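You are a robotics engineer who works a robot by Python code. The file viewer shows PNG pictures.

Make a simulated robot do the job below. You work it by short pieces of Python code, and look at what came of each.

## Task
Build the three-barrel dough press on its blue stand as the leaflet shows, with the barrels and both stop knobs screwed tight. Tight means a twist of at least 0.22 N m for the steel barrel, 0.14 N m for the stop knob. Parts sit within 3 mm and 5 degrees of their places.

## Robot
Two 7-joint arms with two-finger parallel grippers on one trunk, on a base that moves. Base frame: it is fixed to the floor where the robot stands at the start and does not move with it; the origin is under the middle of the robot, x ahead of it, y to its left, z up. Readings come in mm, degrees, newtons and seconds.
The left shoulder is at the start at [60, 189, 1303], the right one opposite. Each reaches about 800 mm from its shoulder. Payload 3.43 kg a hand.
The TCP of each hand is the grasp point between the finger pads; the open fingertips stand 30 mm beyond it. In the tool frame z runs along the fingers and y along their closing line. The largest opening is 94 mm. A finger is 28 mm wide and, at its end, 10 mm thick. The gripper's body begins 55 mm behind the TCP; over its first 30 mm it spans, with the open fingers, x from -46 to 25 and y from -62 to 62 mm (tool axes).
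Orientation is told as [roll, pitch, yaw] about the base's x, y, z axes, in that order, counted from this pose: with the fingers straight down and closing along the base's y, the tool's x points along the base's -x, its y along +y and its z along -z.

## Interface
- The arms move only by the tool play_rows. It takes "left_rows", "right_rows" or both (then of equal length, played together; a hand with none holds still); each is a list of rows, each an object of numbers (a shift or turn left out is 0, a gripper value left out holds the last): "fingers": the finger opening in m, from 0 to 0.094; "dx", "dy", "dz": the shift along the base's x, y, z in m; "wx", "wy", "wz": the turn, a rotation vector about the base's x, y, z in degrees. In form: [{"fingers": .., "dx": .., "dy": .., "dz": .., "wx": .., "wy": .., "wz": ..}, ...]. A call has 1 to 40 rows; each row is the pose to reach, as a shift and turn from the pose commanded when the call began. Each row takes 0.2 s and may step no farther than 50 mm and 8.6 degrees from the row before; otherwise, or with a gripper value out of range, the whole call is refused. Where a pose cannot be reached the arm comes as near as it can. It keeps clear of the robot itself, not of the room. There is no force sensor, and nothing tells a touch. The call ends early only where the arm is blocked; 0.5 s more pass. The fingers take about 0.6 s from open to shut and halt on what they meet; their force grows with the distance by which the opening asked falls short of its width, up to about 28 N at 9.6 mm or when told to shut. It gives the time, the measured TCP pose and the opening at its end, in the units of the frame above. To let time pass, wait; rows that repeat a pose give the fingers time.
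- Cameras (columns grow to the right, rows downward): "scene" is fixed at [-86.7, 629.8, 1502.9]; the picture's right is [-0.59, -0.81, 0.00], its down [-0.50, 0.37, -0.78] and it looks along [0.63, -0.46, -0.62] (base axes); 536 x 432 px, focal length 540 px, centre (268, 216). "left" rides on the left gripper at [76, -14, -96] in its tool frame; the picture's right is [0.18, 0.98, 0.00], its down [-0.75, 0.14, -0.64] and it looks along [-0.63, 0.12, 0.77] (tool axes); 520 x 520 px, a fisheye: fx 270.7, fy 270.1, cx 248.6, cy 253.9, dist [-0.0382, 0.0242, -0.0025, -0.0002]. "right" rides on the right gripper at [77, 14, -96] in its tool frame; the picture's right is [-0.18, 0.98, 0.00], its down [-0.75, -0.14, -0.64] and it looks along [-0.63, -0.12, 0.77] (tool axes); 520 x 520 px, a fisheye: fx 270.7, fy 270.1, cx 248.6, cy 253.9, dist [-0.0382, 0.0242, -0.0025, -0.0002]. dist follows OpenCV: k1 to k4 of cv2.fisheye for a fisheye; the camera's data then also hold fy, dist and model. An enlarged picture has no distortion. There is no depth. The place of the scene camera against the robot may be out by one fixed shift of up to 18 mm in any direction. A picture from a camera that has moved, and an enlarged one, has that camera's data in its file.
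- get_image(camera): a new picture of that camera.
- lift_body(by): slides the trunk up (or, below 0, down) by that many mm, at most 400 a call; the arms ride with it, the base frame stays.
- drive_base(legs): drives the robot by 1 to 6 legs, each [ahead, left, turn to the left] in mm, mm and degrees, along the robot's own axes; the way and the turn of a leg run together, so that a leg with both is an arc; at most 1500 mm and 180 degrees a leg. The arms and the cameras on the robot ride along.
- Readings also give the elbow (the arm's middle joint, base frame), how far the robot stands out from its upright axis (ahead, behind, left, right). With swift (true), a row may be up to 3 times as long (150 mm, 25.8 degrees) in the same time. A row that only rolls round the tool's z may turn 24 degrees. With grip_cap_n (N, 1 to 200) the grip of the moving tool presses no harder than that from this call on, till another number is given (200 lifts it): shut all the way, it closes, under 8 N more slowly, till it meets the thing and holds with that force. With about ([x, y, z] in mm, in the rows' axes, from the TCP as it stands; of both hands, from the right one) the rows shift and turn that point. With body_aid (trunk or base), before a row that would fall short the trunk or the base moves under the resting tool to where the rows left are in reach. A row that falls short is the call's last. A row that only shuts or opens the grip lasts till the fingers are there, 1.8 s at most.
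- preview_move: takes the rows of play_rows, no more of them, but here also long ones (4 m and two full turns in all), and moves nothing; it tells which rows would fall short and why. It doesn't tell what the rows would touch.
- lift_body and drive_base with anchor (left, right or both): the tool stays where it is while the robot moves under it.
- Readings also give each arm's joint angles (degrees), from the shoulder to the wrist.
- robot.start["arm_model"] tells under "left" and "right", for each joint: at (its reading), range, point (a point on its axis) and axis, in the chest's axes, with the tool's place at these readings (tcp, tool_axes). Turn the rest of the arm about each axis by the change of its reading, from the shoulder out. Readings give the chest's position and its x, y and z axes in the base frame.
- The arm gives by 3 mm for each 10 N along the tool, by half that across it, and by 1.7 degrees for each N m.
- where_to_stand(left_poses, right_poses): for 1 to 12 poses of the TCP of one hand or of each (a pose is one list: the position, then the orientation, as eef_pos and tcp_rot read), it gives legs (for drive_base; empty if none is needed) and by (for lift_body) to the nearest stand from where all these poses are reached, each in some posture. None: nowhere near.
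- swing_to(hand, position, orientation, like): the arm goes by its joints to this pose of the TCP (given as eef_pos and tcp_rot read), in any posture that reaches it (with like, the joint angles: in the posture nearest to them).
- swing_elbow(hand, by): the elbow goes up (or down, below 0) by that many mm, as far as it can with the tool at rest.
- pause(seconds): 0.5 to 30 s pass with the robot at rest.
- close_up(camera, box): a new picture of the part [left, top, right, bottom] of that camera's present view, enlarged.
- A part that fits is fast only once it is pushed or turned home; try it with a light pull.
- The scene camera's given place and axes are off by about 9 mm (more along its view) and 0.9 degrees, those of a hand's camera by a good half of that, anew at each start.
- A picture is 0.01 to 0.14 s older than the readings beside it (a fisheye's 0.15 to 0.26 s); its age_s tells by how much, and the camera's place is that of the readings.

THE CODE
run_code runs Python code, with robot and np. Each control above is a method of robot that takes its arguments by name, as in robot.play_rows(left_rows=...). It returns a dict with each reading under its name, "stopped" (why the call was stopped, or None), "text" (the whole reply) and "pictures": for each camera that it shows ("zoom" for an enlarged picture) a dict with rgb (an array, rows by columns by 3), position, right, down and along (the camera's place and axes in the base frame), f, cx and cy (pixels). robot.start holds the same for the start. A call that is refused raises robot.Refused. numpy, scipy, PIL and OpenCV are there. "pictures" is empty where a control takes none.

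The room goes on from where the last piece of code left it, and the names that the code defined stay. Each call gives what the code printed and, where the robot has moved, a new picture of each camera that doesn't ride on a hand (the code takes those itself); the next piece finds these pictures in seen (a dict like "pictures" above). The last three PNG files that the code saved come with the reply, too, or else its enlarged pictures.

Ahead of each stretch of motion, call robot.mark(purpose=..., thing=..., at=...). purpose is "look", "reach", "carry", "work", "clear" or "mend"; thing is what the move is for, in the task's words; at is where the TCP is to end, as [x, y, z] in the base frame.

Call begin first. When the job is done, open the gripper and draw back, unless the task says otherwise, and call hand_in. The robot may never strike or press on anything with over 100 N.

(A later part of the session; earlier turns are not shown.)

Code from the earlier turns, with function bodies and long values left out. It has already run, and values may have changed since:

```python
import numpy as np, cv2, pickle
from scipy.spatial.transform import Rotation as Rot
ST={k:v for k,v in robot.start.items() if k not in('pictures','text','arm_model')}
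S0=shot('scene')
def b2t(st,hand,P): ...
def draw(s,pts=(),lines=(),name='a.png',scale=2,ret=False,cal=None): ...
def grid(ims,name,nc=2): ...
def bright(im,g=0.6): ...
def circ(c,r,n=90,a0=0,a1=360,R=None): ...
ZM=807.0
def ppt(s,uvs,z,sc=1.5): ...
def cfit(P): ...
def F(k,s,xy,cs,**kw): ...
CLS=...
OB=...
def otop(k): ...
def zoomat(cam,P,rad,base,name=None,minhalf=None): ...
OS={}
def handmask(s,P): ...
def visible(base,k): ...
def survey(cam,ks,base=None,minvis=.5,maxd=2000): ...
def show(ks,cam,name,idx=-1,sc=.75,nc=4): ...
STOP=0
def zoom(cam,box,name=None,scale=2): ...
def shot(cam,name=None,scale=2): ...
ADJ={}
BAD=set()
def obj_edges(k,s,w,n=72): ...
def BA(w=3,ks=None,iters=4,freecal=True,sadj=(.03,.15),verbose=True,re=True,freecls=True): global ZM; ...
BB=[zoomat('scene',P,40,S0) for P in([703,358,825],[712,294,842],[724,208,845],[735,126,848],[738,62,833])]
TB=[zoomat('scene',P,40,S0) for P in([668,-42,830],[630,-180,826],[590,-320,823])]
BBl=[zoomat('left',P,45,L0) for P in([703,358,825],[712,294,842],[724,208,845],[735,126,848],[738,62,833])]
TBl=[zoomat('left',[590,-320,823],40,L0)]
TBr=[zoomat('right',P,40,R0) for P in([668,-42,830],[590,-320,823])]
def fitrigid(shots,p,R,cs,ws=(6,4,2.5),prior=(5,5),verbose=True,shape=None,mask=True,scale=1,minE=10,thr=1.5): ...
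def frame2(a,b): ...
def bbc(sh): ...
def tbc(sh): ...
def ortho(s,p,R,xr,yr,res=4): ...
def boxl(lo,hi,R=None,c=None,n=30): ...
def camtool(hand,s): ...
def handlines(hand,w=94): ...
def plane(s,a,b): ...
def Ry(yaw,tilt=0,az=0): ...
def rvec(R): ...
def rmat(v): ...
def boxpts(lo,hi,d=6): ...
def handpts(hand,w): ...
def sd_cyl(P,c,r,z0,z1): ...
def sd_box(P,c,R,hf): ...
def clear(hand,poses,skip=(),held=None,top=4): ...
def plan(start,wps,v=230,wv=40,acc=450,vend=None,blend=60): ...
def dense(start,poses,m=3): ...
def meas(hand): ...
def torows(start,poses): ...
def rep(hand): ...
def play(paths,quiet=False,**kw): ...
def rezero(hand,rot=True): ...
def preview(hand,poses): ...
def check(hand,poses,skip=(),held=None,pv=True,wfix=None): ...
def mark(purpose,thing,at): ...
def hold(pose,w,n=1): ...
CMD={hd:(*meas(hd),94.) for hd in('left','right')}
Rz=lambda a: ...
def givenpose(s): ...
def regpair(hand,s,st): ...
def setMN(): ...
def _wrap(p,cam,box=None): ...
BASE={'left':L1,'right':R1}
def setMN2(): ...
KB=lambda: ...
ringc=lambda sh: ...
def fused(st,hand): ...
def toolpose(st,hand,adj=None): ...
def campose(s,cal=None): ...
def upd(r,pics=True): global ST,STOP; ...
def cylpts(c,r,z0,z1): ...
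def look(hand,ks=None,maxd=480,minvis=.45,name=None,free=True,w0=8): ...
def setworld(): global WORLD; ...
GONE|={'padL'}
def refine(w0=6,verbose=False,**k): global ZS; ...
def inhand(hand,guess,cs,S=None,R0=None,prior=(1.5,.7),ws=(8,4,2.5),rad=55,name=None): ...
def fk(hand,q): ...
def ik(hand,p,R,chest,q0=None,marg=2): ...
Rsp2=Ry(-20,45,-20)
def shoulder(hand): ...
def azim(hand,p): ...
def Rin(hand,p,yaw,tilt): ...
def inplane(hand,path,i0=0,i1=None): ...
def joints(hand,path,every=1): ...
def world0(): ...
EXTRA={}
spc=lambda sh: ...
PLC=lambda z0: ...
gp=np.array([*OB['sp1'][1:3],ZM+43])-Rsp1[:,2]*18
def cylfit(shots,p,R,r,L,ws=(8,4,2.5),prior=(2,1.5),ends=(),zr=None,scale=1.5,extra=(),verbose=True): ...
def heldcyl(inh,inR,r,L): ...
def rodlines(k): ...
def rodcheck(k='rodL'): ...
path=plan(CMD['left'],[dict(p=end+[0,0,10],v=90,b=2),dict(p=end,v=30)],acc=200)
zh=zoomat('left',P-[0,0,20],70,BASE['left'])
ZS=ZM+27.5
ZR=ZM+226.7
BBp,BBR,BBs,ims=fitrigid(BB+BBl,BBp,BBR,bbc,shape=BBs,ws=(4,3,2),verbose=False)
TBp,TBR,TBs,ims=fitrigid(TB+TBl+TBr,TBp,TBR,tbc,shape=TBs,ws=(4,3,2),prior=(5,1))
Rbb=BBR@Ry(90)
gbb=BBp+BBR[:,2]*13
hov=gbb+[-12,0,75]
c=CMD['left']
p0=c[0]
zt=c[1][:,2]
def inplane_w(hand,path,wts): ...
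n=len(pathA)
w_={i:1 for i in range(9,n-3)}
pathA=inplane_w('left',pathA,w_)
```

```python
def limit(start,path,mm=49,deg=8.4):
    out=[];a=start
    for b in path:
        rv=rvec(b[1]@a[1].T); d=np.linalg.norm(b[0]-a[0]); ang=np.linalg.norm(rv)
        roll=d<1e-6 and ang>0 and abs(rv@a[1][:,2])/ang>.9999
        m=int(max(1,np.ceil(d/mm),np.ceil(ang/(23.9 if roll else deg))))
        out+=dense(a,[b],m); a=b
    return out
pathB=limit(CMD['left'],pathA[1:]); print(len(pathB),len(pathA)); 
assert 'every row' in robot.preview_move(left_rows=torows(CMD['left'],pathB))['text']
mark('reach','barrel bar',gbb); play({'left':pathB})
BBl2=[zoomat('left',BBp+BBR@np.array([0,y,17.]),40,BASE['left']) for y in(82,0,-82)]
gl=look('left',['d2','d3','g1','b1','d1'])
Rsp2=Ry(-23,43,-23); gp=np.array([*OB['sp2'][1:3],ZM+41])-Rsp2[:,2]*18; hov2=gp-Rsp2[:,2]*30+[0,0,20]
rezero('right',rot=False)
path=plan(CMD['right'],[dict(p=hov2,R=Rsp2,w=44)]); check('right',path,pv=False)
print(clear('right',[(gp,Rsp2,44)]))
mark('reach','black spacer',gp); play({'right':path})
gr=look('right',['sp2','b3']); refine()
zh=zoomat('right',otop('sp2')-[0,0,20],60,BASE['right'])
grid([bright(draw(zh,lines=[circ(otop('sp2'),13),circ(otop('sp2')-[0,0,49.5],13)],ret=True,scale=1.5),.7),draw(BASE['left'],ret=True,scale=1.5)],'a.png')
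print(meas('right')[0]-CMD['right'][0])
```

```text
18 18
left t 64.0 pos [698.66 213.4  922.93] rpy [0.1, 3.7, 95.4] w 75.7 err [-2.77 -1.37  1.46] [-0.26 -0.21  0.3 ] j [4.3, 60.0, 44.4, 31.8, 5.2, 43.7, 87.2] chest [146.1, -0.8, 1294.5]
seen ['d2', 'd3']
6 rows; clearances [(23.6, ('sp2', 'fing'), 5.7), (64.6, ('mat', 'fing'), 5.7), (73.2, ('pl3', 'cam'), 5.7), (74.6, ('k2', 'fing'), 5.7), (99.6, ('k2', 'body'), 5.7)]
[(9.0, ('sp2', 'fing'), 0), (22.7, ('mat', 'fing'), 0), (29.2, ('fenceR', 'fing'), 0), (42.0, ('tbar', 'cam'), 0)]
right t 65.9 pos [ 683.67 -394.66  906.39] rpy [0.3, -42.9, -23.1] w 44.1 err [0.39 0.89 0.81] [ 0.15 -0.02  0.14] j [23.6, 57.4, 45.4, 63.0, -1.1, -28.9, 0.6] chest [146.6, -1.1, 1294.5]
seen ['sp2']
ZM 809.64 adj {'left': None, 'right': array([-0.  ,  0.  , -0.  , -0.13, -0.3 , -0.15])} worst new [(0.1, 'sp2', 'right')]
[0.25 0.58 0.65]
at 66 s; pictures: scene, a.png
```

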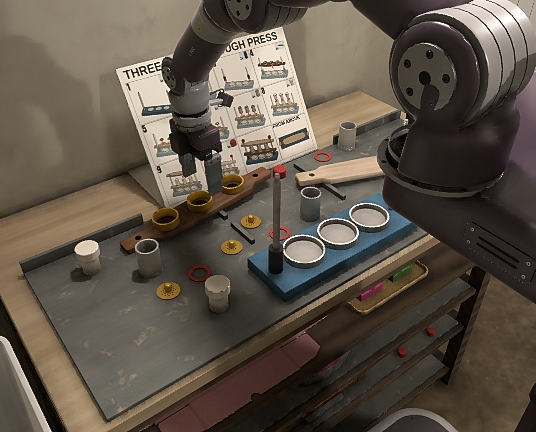

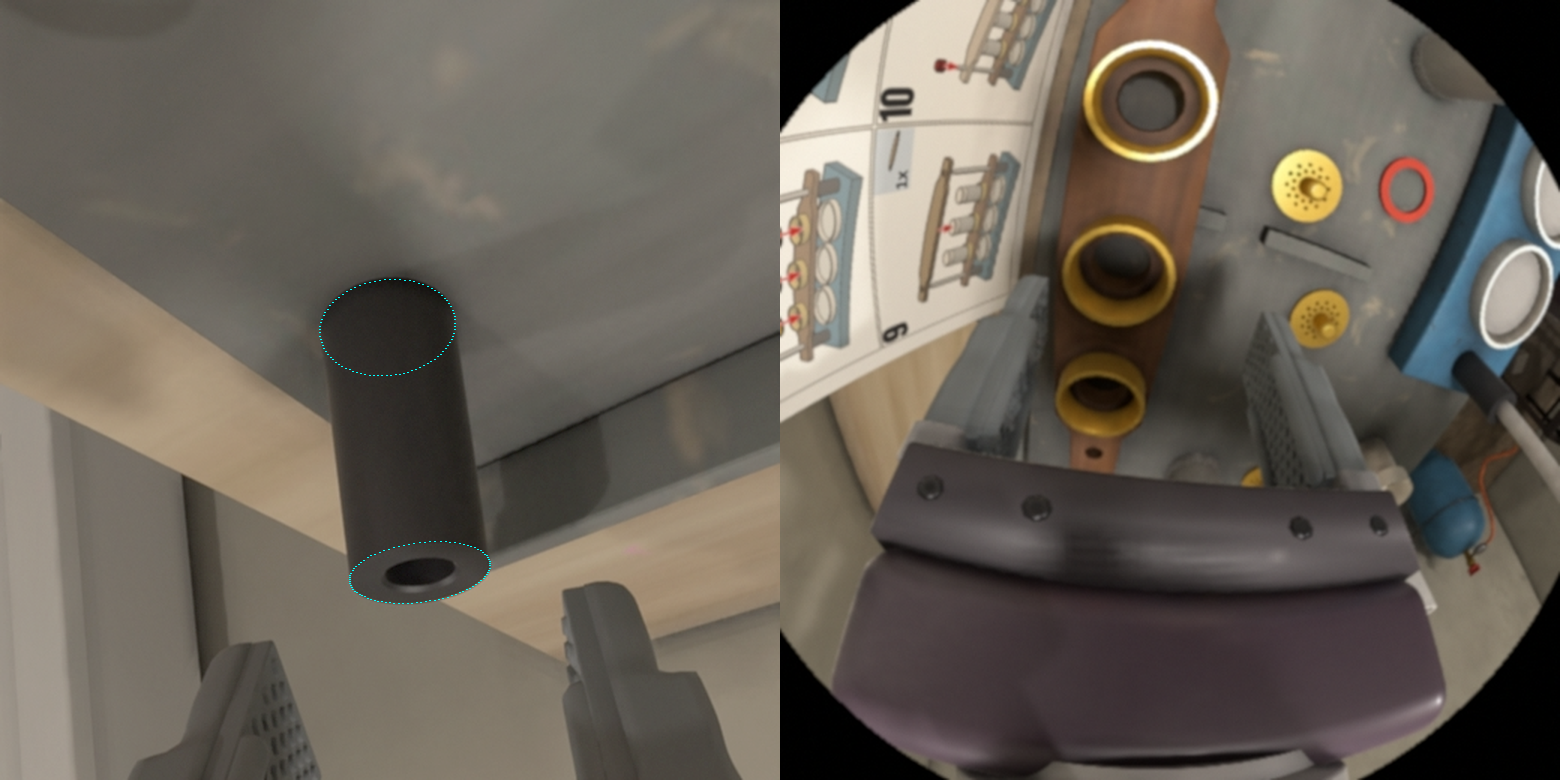

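```python
def setpose(hand,p,R=None):
    f=fused(ST,hand); ADJ[hand,STOP]=np.r_[rvec(R@f[0].T) if R is not None else np.zeros(3),p-f[1]]
rezero('right',rot=False); gp=np.array([*OB['sp2'][1:3],ZM+41])-Rsp2[:,2]*18
path=plan(CMD['right'],[dict(p=gp-Rsp2[:,2]*6+[0,0,12],b=15,v=100),dict(p=gp,v=60)],acc=250)
mark('reach','black spacer',gp); play({'right':path+hold(path[-1],14)})
setpose('right',gp)
zh=zoomat('right',otop('sp2')-[0,0,20],45,BASE['right'])
bright(draw(zh,lines=[circ(otop('sp2'),13),circ(otop('sp2')-[0,0,49.5],13)],ret=True,scale=1.5),.7).save('a.png')
Rt,pt=toolpose(ST,'right'); inh=b2t(ST,'right',otop('sp2')); inR=Rt.T; print(inh,inR[:,2])
GONE.add('sp2'); setworld(); inh[1]=0; held=heldcyl(inh,inR,13,50)
az=62; Rg=Rz(az+23)@Rsp2
tg=np.array([*OB['rodR'][1:3],ZR+8+49.6])-Rg@inh; p0=CMD['right'][0]
path=plan(CMD['right'],[dict(p=p0+[0,0,85],b=50,v=160),dict(p=[560,-230,1100],b=90,R=Rz(45)@Rsp2),dict(p=tg+[0,0,22],R=Rg,b=15),dict(p=tg,v=80)])
joints('right',path,2); check('right',path,held=held,wfix=26,skip=('mat',))
low=tg-[0,0,ZR+8-ZS]; print(ik('right',low,Rg,np.array(ST['chest position']),[0,60,30,90,-50,-50,0]),clear('right',[(low+[0,0,z],Rg,42) for z in range(0,200,20)],top=6))
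```

```text
right t 67.8 pos [ 702.7  -401.86  864.36] rpy [0.2, -42.8, -23.0] w 24.1 err [0.74 1.65 0.55] [0.21 0.08 0.13] j [23.4, 69.8, 40.0, 52.8, -1.0, -25.7, 0.7] chest [146.6, -1.1, 1294.5]
[-5.66 -0.04 11.95] [-0.68  0.   -0.73]
(0, [23, 68, 40, 54, 0, -26, 0], 0.0)
(2, [23, 55, 44, 63, -1, -25, 1], 0.0)
(4, [24, 40, 49, 78, -15, -30, 5], 0.0)
(6, [24, 24, 51, 96, -31, -35, 7], 0.0)
(8, [23, 12, 50, 111, -46, -38, 7], 0.0)
(10, [21, 7, 46, 121, -59, -40, 7], 0.0)
(12, [16, 4, 45, 127, -69, -41, 6], 0.0)
(14, [9, 3, 44, 129, -75, -42, 5], 0.0)
(16, [9, 6, 48, 126, -71, -43, 0], 0.0)
17 rows; clearances [(9.8, ('rodR', 'held'), 16.7), (31.4, ('rodR', 'fing'), 16.7), (34.0, ('fenceR', 'fing'), 0.0), (41.5, ('fenceR', 'held'), 0.0), (45.1, ('tbar', 'cam'), 0.0)]
every row is in reach
(array([  9.,  59.,  45., 100., -52., -55., -29.]), 0.0) [(13.6, ('rodR', 'body'), 3), (15.0, ('rodR', 'fing'), 0), (19.0, ('ringR', 'fing'), 0), (23.0, ('stand', 'fing'), 0), (50.5, ('mat', 'fing'), 0), (81.6, ('stand', 'body'), 0)]
at 68 s; pictures: scene, a.png
```

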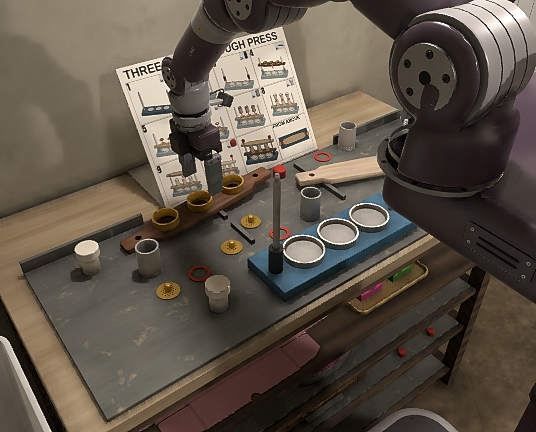

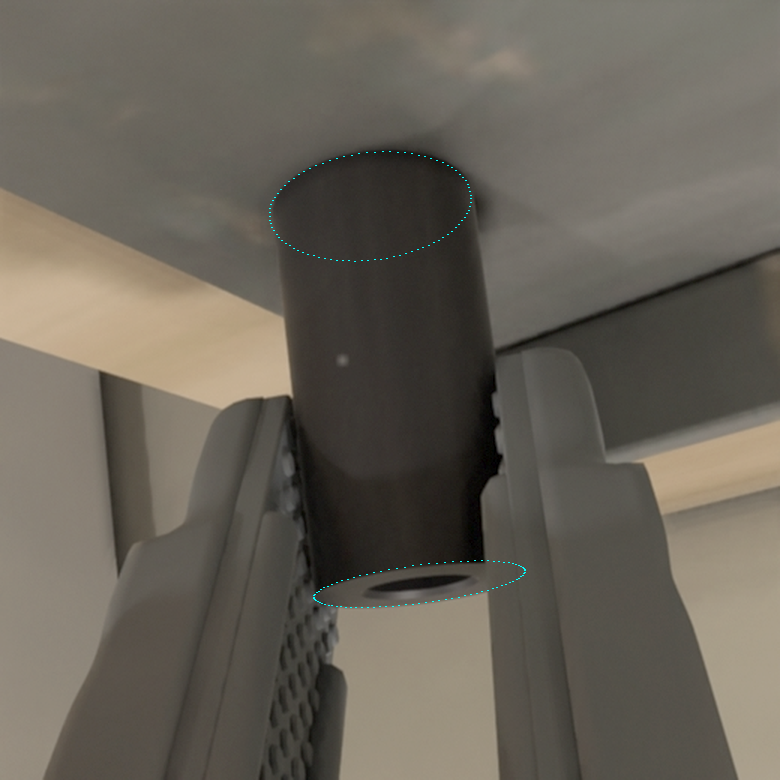

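```python
mark('carry','black spacer',tg); play({'right':path})
setpose('right',tg)
got=look('right',['g2','b2','d3','d2','ringR','ringM','ringL','g1'],maxd=650)
Rt,pt=toolpose(ST,'right'); P=pt+Rt@inh
zh=zoomat('right',P-[0,0,50],55,BASE['right'])
show(got,'right','b.png',sc=.6,nc=5)
im0=bright(draw(zh,lines=rodlines('rodR')+[circ(P-[0,0,49.6],13)],ret=True,scale=1.5),.7)
refine(8,sadj=(.06,.7))
Rt,pt=toolpose(ST,'right'); P=pt+Rt@inh; print('bottom - rod top',P+(Rt@inR)[:,2]*-49.6-[*OB['rodR'][1:3],ZR],np.degrees((Rt@inR)[:2,2]))
grid([im0,bright(draw(zh,lines=rodlines('rodR')+[circ(P-[0,0,49.6],13)],ret=True,scale=1.5),.7)],'a.png')
```

```text
right t 71.6 pos [ 467.42  -95.8  1097.62] rpy [0.3, -42.9, 61.6] w 24.0 err [-0.42  2.24 -1.03] [-0.04  0.31 -0.16] j [9.0, 4.5, 49.1, 125.6, -71.8, -42.6, 1.4] chest [145.9, -0.4, 1294.5]
seen ['g2', 'b2', 'd3', 'd2', 'ringR', 'ringM', 'ringL', 'g1']
ZM 809.64 adj {'left': None, 'right': array([ 0.02, -0.02, -0.03,  0.34, -0.86,  0.89])} worst new [(1.89, 'g2', 'right'), (2.15, 'ringR', 'right')]
bottom - rod top [-0.06  1.23  7.82] [ 0.07 -0.04]
at 72 s; pictures: scene, b.png, a.png
```

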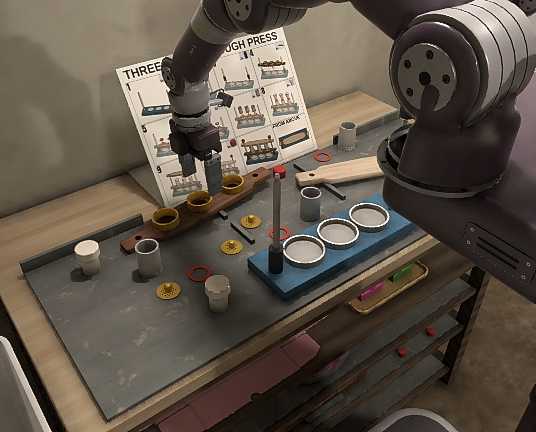

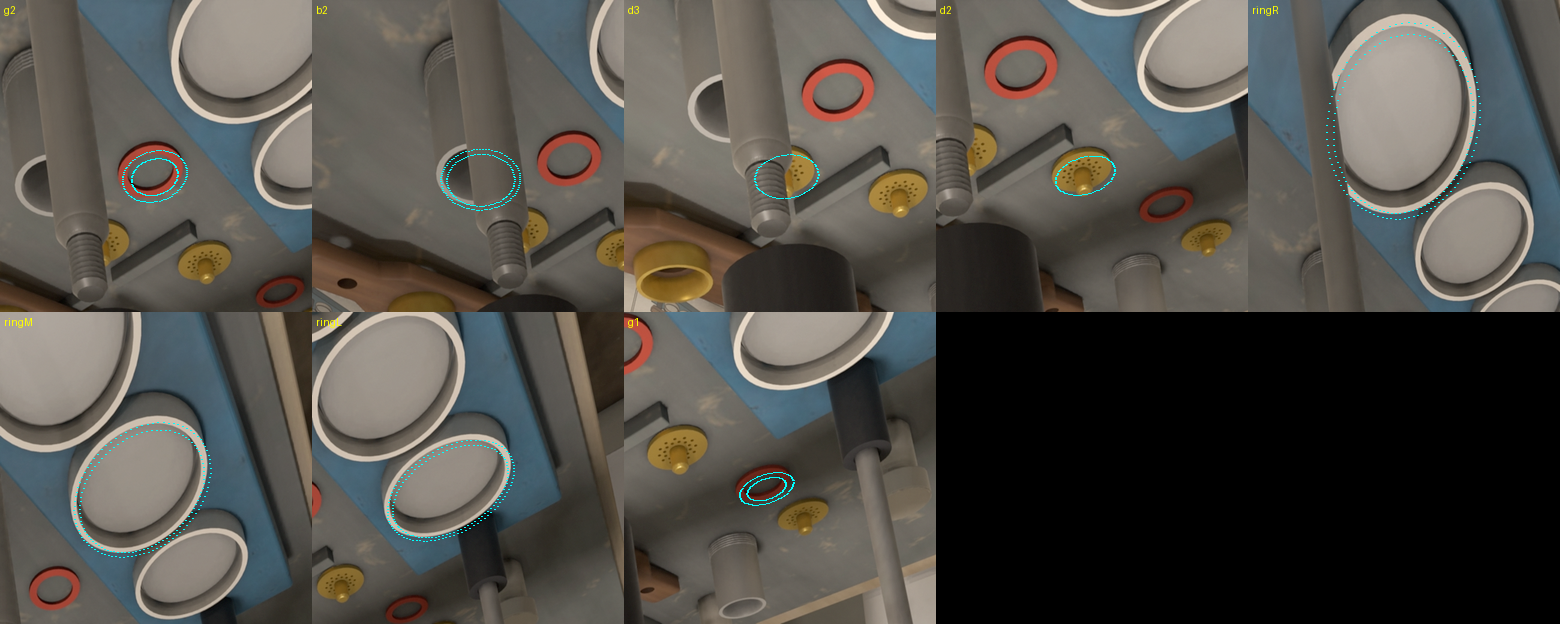

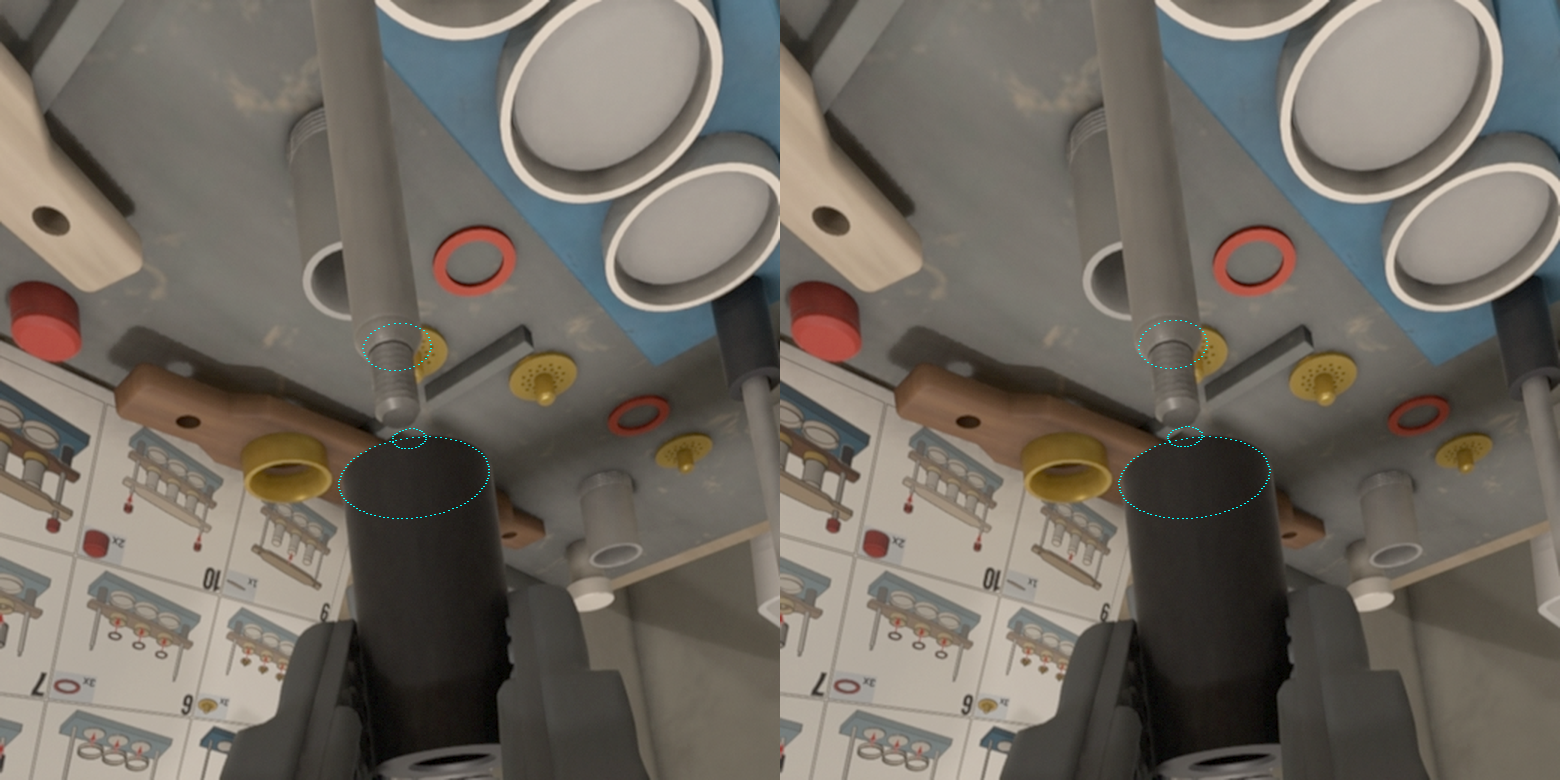

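```python
print(BASE['right']['position'],BASE['right']['age_s'],[(OS[k][-1]['position'],OS[k][-1]['age_s']) for k in got[:3]],zh['position'],zh['age_s'])
b2_=shot('right'); print(b2_['position'],b2_['age_s']); zh2=zoomat('right',P-[0,0,50],55,BASE['right']); print(zh2['position'])
print(np.abs(b2_['rgb'].astype(float)-BASE['right']['rgb']).mean())
grid([bright(draw(s,lines=rodlines('rodR')+[circ(P-[0,0,49.6],13)],ret=True,scale=1.5),.7) for s in(zh2,b2_)],'a.png')
print(ST)
```

```text
[ 397.5 -195.  1116.4] 0.236 [(array([ 397.5, -195. , 1116.4]), 0.236), (array([ 397.5, -195. , 1116.4]), 0.236), (array([ 397.5, -195. , 1116.4]), 0.236)] [ 397.5 -195.  1116.4] 0.236
[ 397.5 -195.  1116.4] 0.236
[ 397.5 -195.  1116.4]
0.7985490631163709
{'stopped': None, 't': 71.6, 'left_eef_pos': [698.4, 213.7, 923.7], 'left_tcp_rot': [0.1, 3.7, 95.4], 'left_width': 75.7, 'left_joint angles': [4.3, 60.1, 44.3, 31.8, 5.2, 43.8, 87.3], 'left_elbow': [487.5, 211.4, 1302.2], 'right_eef_pos': [467.6, -97.0, 1097.4], 'right_tcp_rot': [0.3, -42.9, 61.6], 'right_width': 24.0, 'right_joint angles': [9.0, 4.5, 49.1, 125.6, -71.8, -42.6, 1.4], 'right_elbow': [359.3, -215.0, 1522.4], "right joints allow a turn about the tool's z of": [180.0, -190.0], 'trunk travel left (down, up)': [-867.0, 123.0], 'robot x, y, heading': [143.3, 1.1, 0.0], 'stands out': [611.0, 246.0, 269.0, 281.0], 'chest position': [145.9, -0.4, 1294.5], 'chest axes': [[1.0, 0.0014, -0.002], [-0.0014, 1.0, 0.0], [0.002, 0.0, 1.0]], 'stop': 25, 'left_cam': (array([[-0.96, -0.21, -0.17],
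       [-0.27,  0.78,  0.57],
       [ 0.01,  0.59, -0.8 ]]), array([ 720.1,  145. , 1022.8])), 'right_cam': (array([[-0.8 ,  0.18,  0.57],
       [ 0.58,  0.03,  0.81],
       [ 0.13,  0.98, -0.13]]), array([ 397.5, -195. , 1116.4])), 'right_fuse': (array([[-0.35, -0.88,  0.32],
       [-0.65,  0.47,  0.6 ],
       [-0.68,  0.  , -0.73]]), array([ 467.42,  -95.8 , 1097.62]), (array([[-0.18, -0.75, -0.63],
       [ 0.98, -0.14, -0.12],
       [-0.  , -0.64,  0.77]]), array([ 76.5 ,  14.19, -96.1 ])), array([[-0.8 ,  0.18,  0.57],
       [ 0.58,  0.03,  0.81],
       [ 0.13,  0.98, -0.13]]), array([ 397.68, -196.2 , 1116.18]))}
at 72 s; pictures: a.png
```

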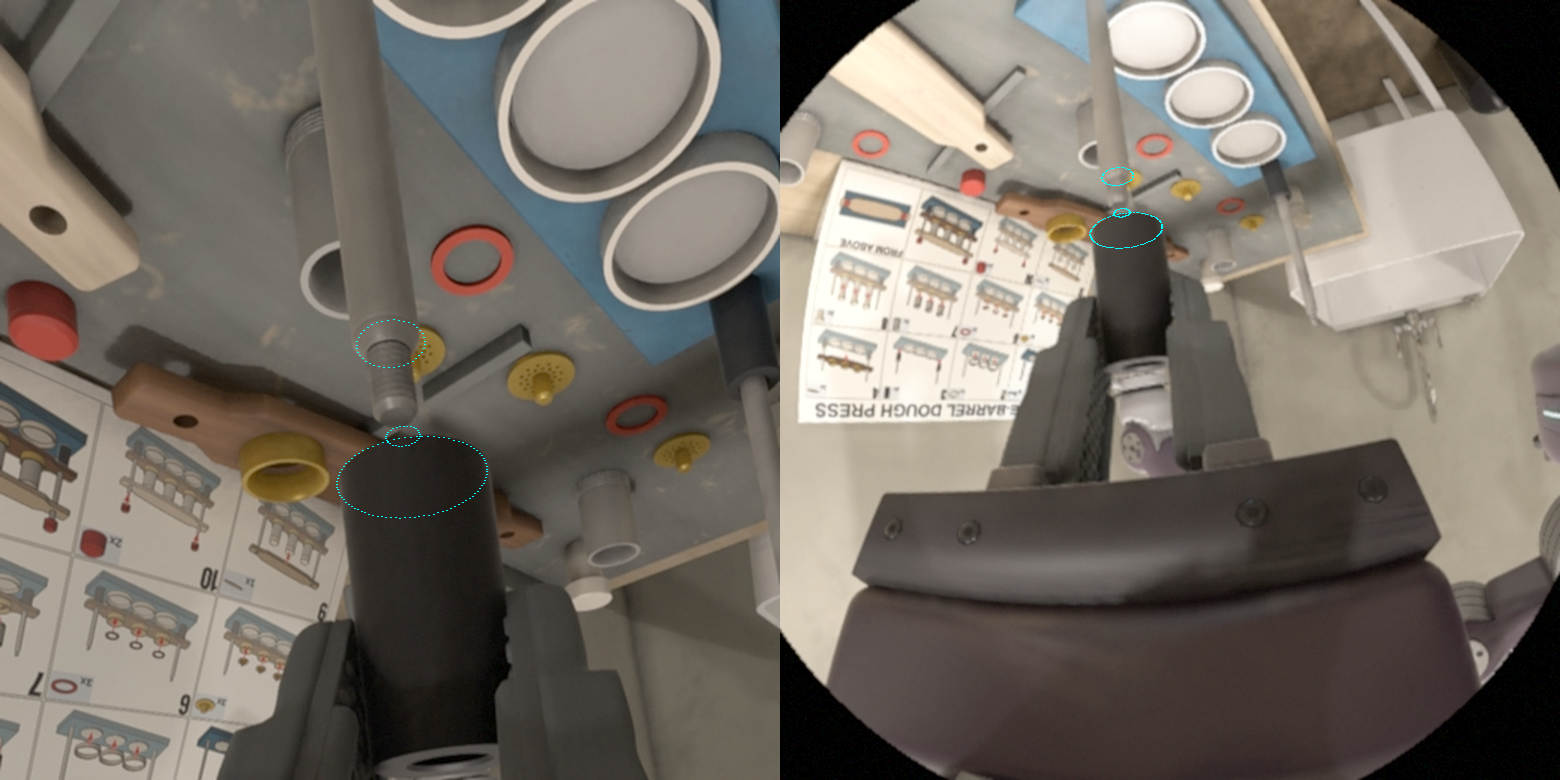

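```python
for k in got: BAD.add((k,OS[k][-1]['id']))
def settle():
    r=robot.pause(seconds=0.5); upd(r)
settle(); rep('right')
got=look('right',['g2','d2','ringR','ringM','ringL','g1'],maxd=650)
zh=zoomat('right',P-[0,0,50],55,BASE['right'])
refine(8,sadj=(.06,.7)); show(got,'right','b.png',sc=.6,nc=5)
Rt,pt=toolpose(ST,'right'); P=pt+Rt@inh; print('bottom - rod top',P+(Rt@inR)[:,2]*-49.6-[*OB['rodR'][1:3],ZR],np.degrees((Rt@inR)[:2,2]))
bright(draw(zh,lines=rodlines('rodR')+[circ(P-[0,0,49.6],13)],ret=True,scale=1.5),.7).save('a.png')
```

```text
right t 72.1 pos [ 467.35  -95.76 1097.65] rpy [0.4, -42.6, 61.6] w 24.0 err [-0.5   2.27 -1.  ] [-0.16  0.42 -0.15] j [8.9, 4.5, 49.0, 125.6, -71.8, -42.5, 1.4] chest [145.8, -0.4, 1294.5]
seen ['g2', 'd2', 'ringR', 'ringM', 'ringL', 'g1']
ZM 809.50 adj {'left': None, 'right': array([ 0.02, -0.02,  0.  , -0.11,  0.06,  0.63])} worst new [(0.14, 'g2', 'right'), (0.23, 'd2', 'right')]
bottom - rod top [-0.81  2.26  7.57] [0.17 0.07]
at 72 s; pictures: scene, b.png, a.png
```

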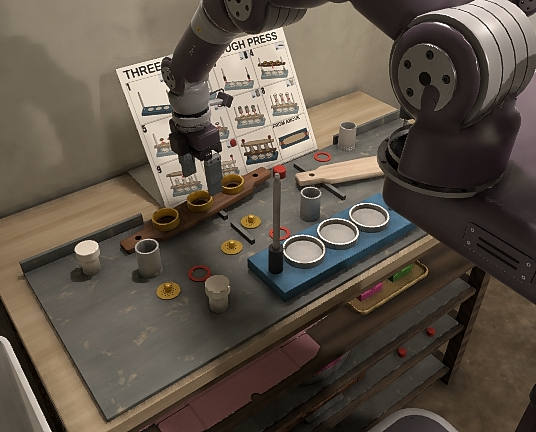

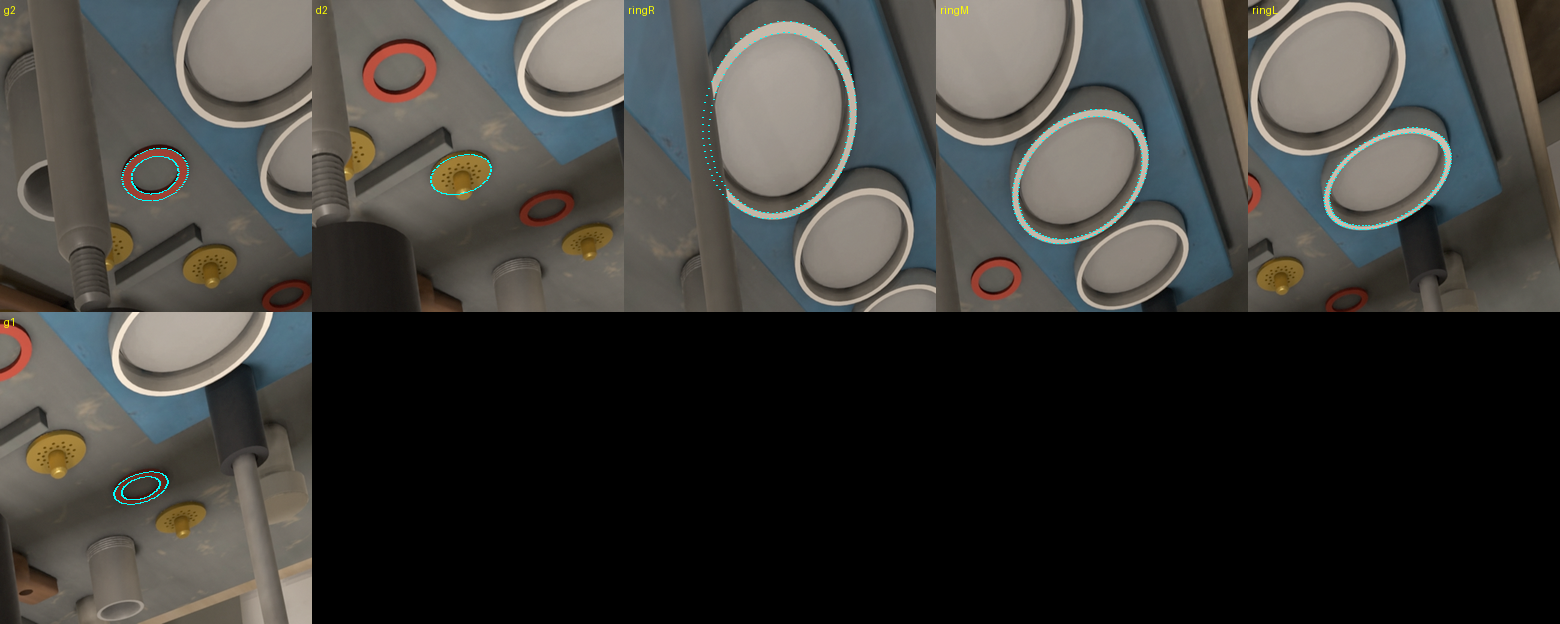

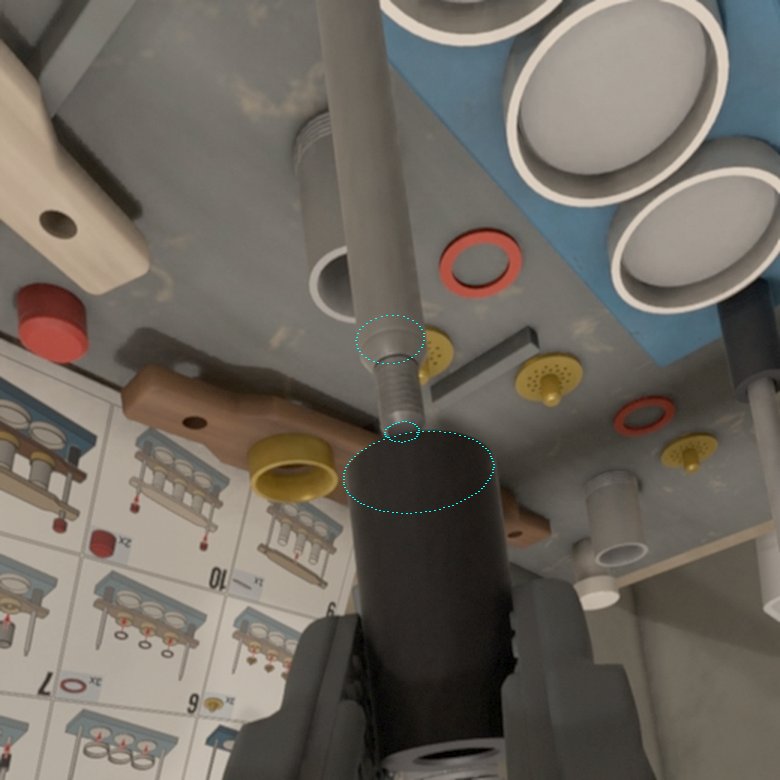

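```python
c=CMD['right'][0]; d=np.array([.8,-2.25,0]); end=c+d+[0,0,ZS-(ZR+7.57)-.3]
path=plan(CMD['right'],[dict(p=c+d+[0,0,-3],b=2,v=25),dict(p=c+d+[0,0,-33],v=35,b=5),dict(p=end+[0,0,10],v=85,b=2),dict(p=end,v=30)],acc=150)
check('right',path,wfix=26,skip=('rodR',),pv=True)
mark('carry','black spacer',end); play({'right':path},quiet=True); settle(); rep('right')
got=look('right',['g2','d2','d3','b2','g1'],maxd=650)
P=np.array([*OB['rodR'][1:3],ZS+49.7]); zh=zoomat('right',P-[0,0,20],70,BASE['right']); refine(8,sadj=(.06,.7))
Rt,pt=toolpose(ST,'right'); print(pt+Rt@inh-P)
grid([bright(draw(zh,lines=[circ(P,13),circ(P-[0,0,49.7],13)],ret=True,scale=1.5),.7)],'a.png'); rodcheck()
```

```text
19 rows; clearances [(20.8, ('ringR', 'fing'), 18.7), (23.1, ('stand', 'fing'), 18.7), (50.6, ('mat', 'fing'), 18.7), (82.1, ('stand', 'body'), 18.7), (105.1, ('ringR', 'body'), 18.7)]
every row is in reach
right t 76.8 pos [468.8  -98.59 892.19] rpy [0.4, -42.6, 61.6] w 24.0 err [0.16 1.7  0.58] [-0.15  0.45 -0.11] j [9.5, 45.1, 67.9, 83.5, -57.3, -50.0, -20.3] chest [145.6, -0.3, 1294.5]
seen ['d3', 'b2', 'g1']
ZM 809.42 adj {'left': None, 'right': array([ 0.02, -0.  ,  0.02, -0.36,  0.18,  0.29])} worst new [(0.28, 'g1', 'right'), (0.46, 'g1', 'right')]
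[ 0.53 -0.37  0.83]
rodL tip moved [-0.19  0.15]
at 77 s; pictures: scene, a.png
```

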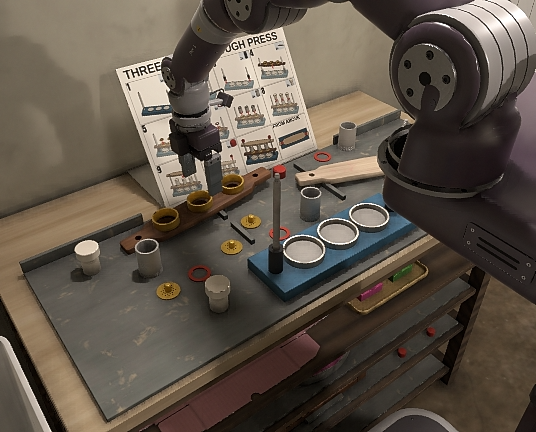

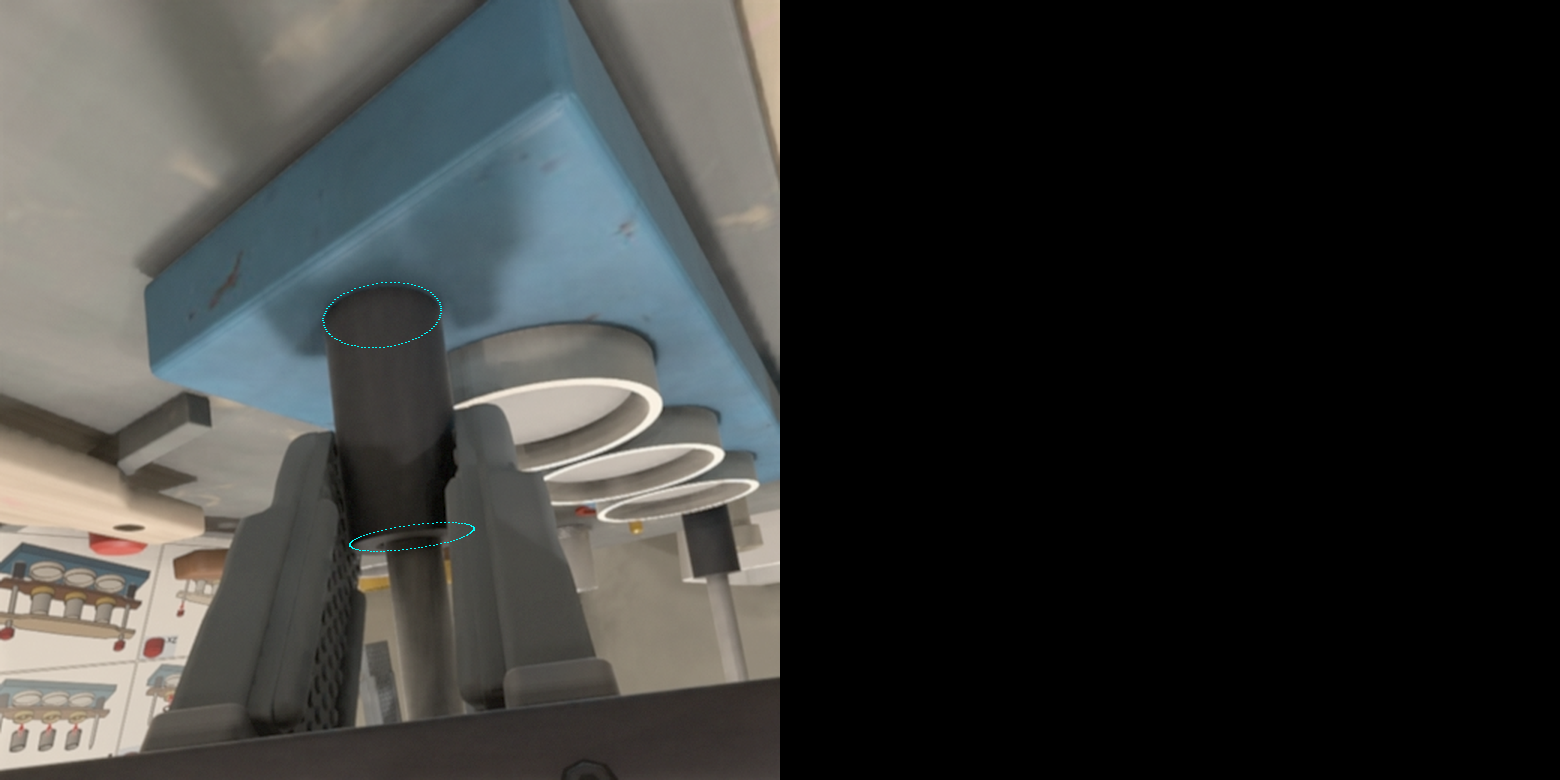

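```python
for k in got: BAD.add((k,OS[k][-1]['id']))
EXTRA['spR']=('c',OB['rodR'][1:3],13,ZS,ZS+50); setworld()
c=CMD['right']; p0=c[0]; zt=c[1][:,2]; park=np.array([490,-205,1130.])
pathA=plan((p0,c[1],42.),[dict(p=p0-zt*55+[0,-15,15],b=30,v=150),dict(p=[470,-205,1010],b=25,R=Rin('right',[470,-205,0],75,26),w=50),dict(p=park,R=Ry(90),w=60)],wv=36)
n=len(pathA)
for i,(p,R,w) in enumerate(pathA): print(i,p.round(0),np.degrees(np.arccos(-R[2,2])).round(1),np.degrees(np.arctan2(R[1,2],R[0,2])).round(0))
i0=min(i for i,(p,R,w) in enumerate(pathA) if p[2]>1010)
pathA=limit(c,inplane_w('right',pathA,{i:1 for i in range(i0,n)}))
joints('right',pathA,2); check('right',pathA,skip=('spR',),wfix=42)
```

```text
0 [ 467. -106.  898.] 43.0 62.0
1 [ 460. -123.  917.] 43.0 62.0
2 [ 454. -141.  938.] 42.6 62.0
3 [ 453. -153.  952.] 40.1 59.0
4 [ 456. -162.  963.] 35.0 53.0
5 [ 459. -172.  973.] 30.6 45.0
6 [ 462. -181.  983.] 27.3 34.0
7 [ 465. -190.  994.] 25.3 20.0
8 [ 468. -200. 1004.] 25.2 5.0
9 [ 472. -205. 1022.] 23.4 -2.0
10 [ 477. -205. 1051.] 17.2 -1.0
11 [ 482. -205. 1080.] 10.9 1.0
12 [ 486. -205. 1107.] 5.0 3.0
13 [ 489. -205. 1124.] 1.2 4.0
14 [ 490. -205. 1130.] 0.0 -69.0
(0, [12, 44, 68, 85, -59, -50, -21], 0.0)
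(2, [22, 35, 66, 94, -67, -47, -23], 0.0)
(4, [20, 23, 69, 101, -59, -40, -31], 0.0)
(6, [14, 8, 75, 104, -39, -32, -46], 0.0)
(8, [6, -6, 81, 106, -11, -26, -69], 0.0)
(10, [3, -11, 69, 110, 0, -5, -84], 0.0)
(12, [3, -10, 56, 107, 0, 22, -90], 0.0)
(14, [3, -8, 51, 105, 0, 32, -93], 0.0)
15 rows; clearances [(10.9, ('rodR', 'fing'), 1.3), (17.3, ('rodR', 'body'), 0.0), (23.2, ('ringR', 'fing'), 0.0), (25.4, ('stand', 'fing'), 0.0), (52.9, ('mat', 'fing'), 0.0)]
every row is in reach
at 77 s; pictures: scene
```

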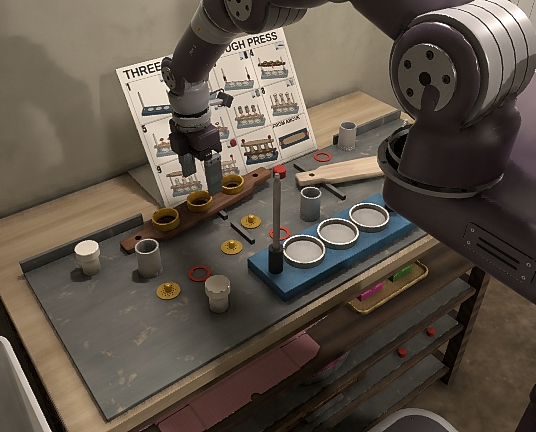

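```python
mark('clear','black spacer',park); play({'right':hold(c,42)+pathA},quiet=True); settle(); rep('right'); rep('left')
gr=look('right',['rodR','ringR','ringM','g2','b2','d3'],maxd=650); gl=look('left',['d2','d3','g2','ringL','ringM'],maxd=650)
refine(6,sadj=(.06,.6)); ZR=ZM+CLS['rod'][0][1]
show(gr,'right','b.png',sc=.6,nc=5)
BBl2=[zoomat('left',BBp+BBR@np.array([0,y,17.]),40,BASE['left']) for y in(82,0,-82)]
bbc2=lambda sh:bbc(np.array([6.65,17,25.9,23,146,82]))
bbc3=lambda sh:[c for c in bbc2(sh) if c[2]!=0]
BBp,BBR,_,ims=fitrigid(BB+BBl2,BBp,BBR,bbc3,ws=(5,3,2)); grid(ims[-3:],'a.png',3)
print(meas('left')[0]-CMD['left'][0],rvec(meas('left')[1]@CMD['left'][1].T))
```

```text
right t 82.0 pos [ 490.06 -204.55 1130.11] rpy [0.0, 0.0, 89.8] w 60.0 err [0.06 0.45 0.11] [ 0.03  0.03 -0.21] j [3.2, -8.2, 50.4, 105.0, 0.0, 32.6, -92.8] chest [145.7, -0.4, 1294.3]
left t 82.0 pos [698.72 213.64 922.93] rpy [0.1, 3.7, 95.4] w 75.7 err [-2.71 -1.13  1.46] [-0.27 -0.21  0.3 ] j [4.3, 60.1, 44.3, 31.8, 5.2, 43.8, 87.3] chest [145.7, -0.4, 1294.3]
seen ['rodR', 'ringR', 'ringM', 'g2', 'b2', 'd3']
seen ['d2', 'd3', 'g2', 'ringL']
ZM 809.49 adj {'left': array([ 0.01, -0.  ,  0.01, -0.01,  0.72,  0.42]), 'right': array([-0.01,  0.01, -0.07,  0.28,  0.75,  0.33])} worst new [(0.26, 'd3', 'left'), (0.76, 'rodR', 'right')]
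p [713.53 213.7  833.4 ] eul [-3.37  0.26  5.05] shape [] sd [0.03 0.02 0.03 0.02 0.08 0.02]
[('s', 0, 72, 0.09), ('s', 2, 53, 0.09), ('s', 0, 72, 0.1), ('s', 2, 55, 0.1), ('s', 3, 45, 0.13), ('s', 2, 46, 0.09), ('s', 3, 61, 0.11), ('s', 4, 65, 0.12), ('s', 1, 72, 0.1), ('s', 3, 64, 0.13), ('s', 4, 65, 0.14), ('s', 1, 72, 0.1), ('s', 3, 13, 0.11), ('s', 4, 65, 0.12), ('l', 0, 72, 0.23), ('l', 2, 57, 0.23), ('l', 3, 72, 0.15), ('l', 4, 72, 0.28)]
[-2.73 -0.41  1.88] [-0.26 -0.21  0.31]
at 82 s; pictures: scene, b.png, a.png
```

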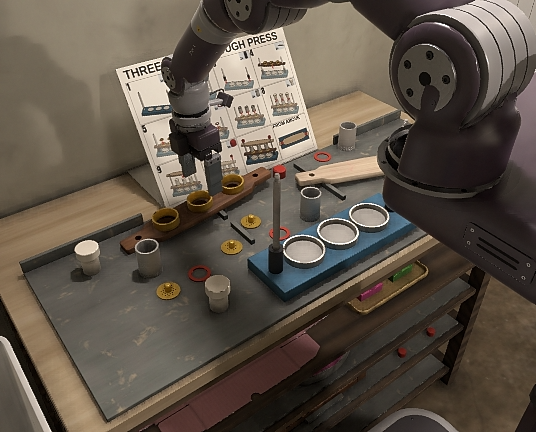

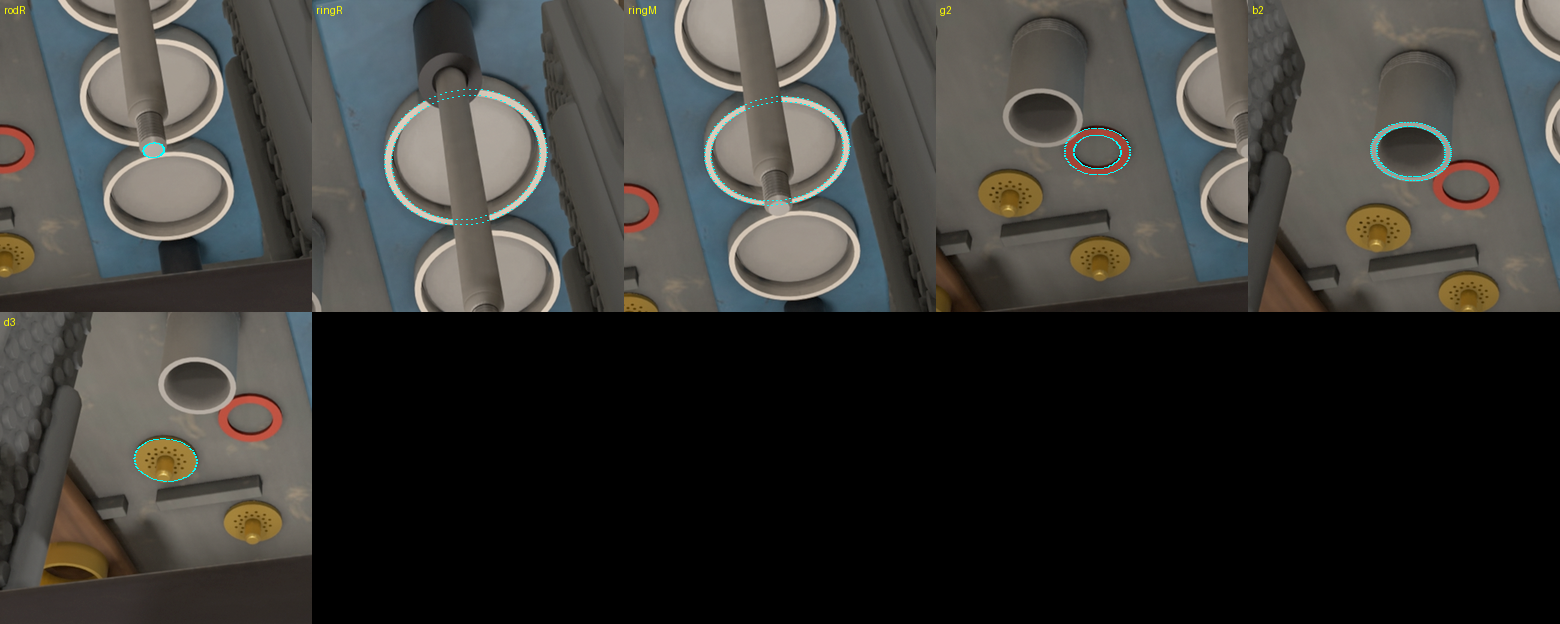

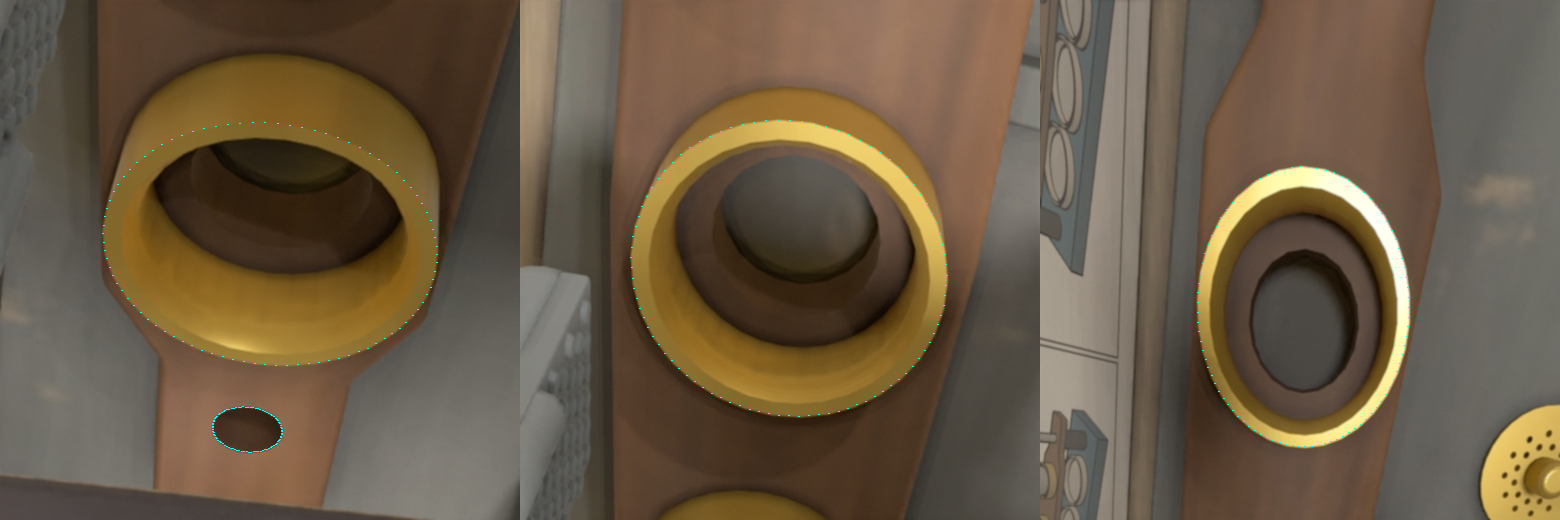

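```python
BAD.add(('rodR',OS['rodR'][-1]['id']))
fitrigid(BBl2[1:],BBp,BBR,lambda sh:[([0,y,0],sh[0],0) for y in(0,-82)],shape=[21.2],ws=(4,3,2),prior=(.01,.01))
rezero('left',rot=True)
Rbb=BBR@Ry(90); gbb=BBp+BBR[:,2]*14
setworld()
path=plan(CMD['left'],[dict(p=gbb+Rbb[:,2]*-42,R=Rbb,b=25,v=120),dict(p=gbb,v=80)],acc=300); check('left',path,skip=('bbar',))
mark('reach','barrel bar',gbb); play({'left':path+hold(path[-1],40)},quiet=True); settle(); rep('left')
setpose('left',gbb)
def barshots(hand,p,R,ys=(0,-82),z=17.): return [zoomat(hand,p+R@np.array([0,y,z]),36,BASE[hand]) for y in ys]
zs=[zoomat('scene',BBp+BBR@np.array([0,y,0]),40,S0) for y in(120,-120)]
p,R,_,ims=fitrigid(barshots('left',BBp,BBR)+zs,BBp,BBR,bbc3,ws=(6,3,2)); grid(ims,'a.png',4)
Rt,pt=toolpose(ST,'left'); inh=b2t(ST,'left',p); inR=Rt.T@R; print(inh,rvec(inR@Ry(90).T.T) )
```

```text
p [713.53 213.7  833.4 ] eul [-3.37  0.26  5.05] shape [21.31] sd [0.01 0.01 0.01 0.01 0.01 0.01]
[('l', 0, 59, 0.53), ('l', 1, 72, 0.64)]
6 rows; clearances [(6.3, ('leaflet', 'fing'), 5.7), (6.9, ('mat', 'fing'), 5.7), (10.5, ('rib2', 'fing'), 5.7), (22.4, ('rib1', 'fing'), 5.7), (40.5, ('d3', 'fing'), 5.7)]
every row is in reach
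left t 85.3 pos [714.54 213.28 847.61] rpy [0.1, 3.3, 94.9] w 59.7 err [ 1.01 -1.25  0.23] [ 0.14 -0.23 -0.15] j [4.0, 84.6, 26.7, 23.3, 4.5, 45.4, 87.7] chest [146.2, -0.5, 1294.3]
p [713.74 213.31 833.93] eul [-3.3   0.15  5.  ] shape [] sd [0.06 0.05 0.05 0.04 0.17 0.05]
[('l', 3, 70, 0.64), ('l', 3, 10, 0.61), ('l', 4, 64, 1.03), ('s', 0, 72, 0.24), ('s', 2, 59, 0.2), ('s', 3, 18, 0.28), ('s', 1, 72, 0.12), ('s', 4, 61, 0.13)]
[ 0.47 -0.12 13.5 ] [-0.13  0.05 -0.11]
at 85 s; pictures: scene
```

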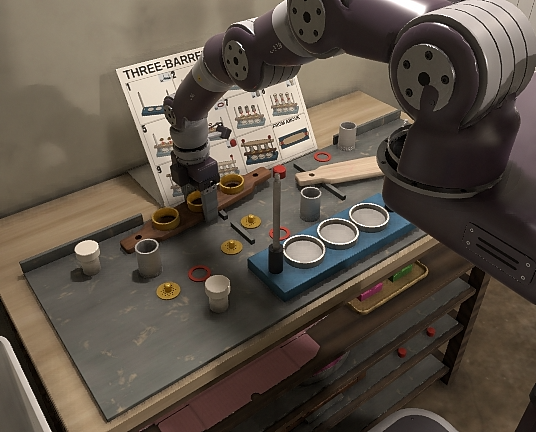

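```python
GONE.add('bbar'); setworld()
def rodframe():
    a=np.array([*OB['rodL'][1:3],0.]); b=np.array([*OB['rodR'][1:3],0.]); return frame2(a,b)
RC,RR=rodframe(); print(RC,rvec(RR))
barpts=np.vstack([boxpts([-31,-115,-22],[31,115,17],10),boxpts([-17,-180,-14],[17,180,0],10)])
held=barpts@inR.T+inh
Rg=RR@inR.T; tg=RC+[0,0,ZR+9+14]-Rg@inh; p0=CMD['left'][0]
path=plan(CMD['left'],[dict(p=p0+[-4,0,75],b=45,v=120),dict(p=[625,125,1090],b=70,R=Rg,v=190),dict(p=tg+[0,0,20],b=14,v=190),dict(p=tg,v=70)],acc=300)
joints('left',path,3); check('left',path,held=held,wfix=62,skip=('mat','rib2','rib1','k1'))
```

```text
[470.5   58.67   0.  ] [0.   0.   1.22]
(0, [4, 83, 28, 23, 5, 46, 87], 0.0)
(3, [4, 65, 38, 32, 5, 44, 88], 0.0)
(6, [-1, 39, 50, 50, 3, 41, 92], 0.0)
(9, [-9, 17, 56, 66, 0, 42, 100], 0.0)
(12, [-19, -2, 63, 85, 0, 34, 110], 0.0)
(15, [-26, -8, 67, 91, 0, 29, 117], 0.0)
(16, [-26, -7, 68, 91, 0, 28, 117], 0.0)
17 rows; clearances [(8.6, ('rodL', 'held'), 16.7), (8.6, ('rodR', 'held'), 16.7), (13.5, ('leaflet', 'fing'), 0.0), (16.1, ('leaflet', 'held'), 0.0), (17.7, ('fenceL', 'held'), 0.0)]
every row is in reach
at 85 s; pictures: scene
```

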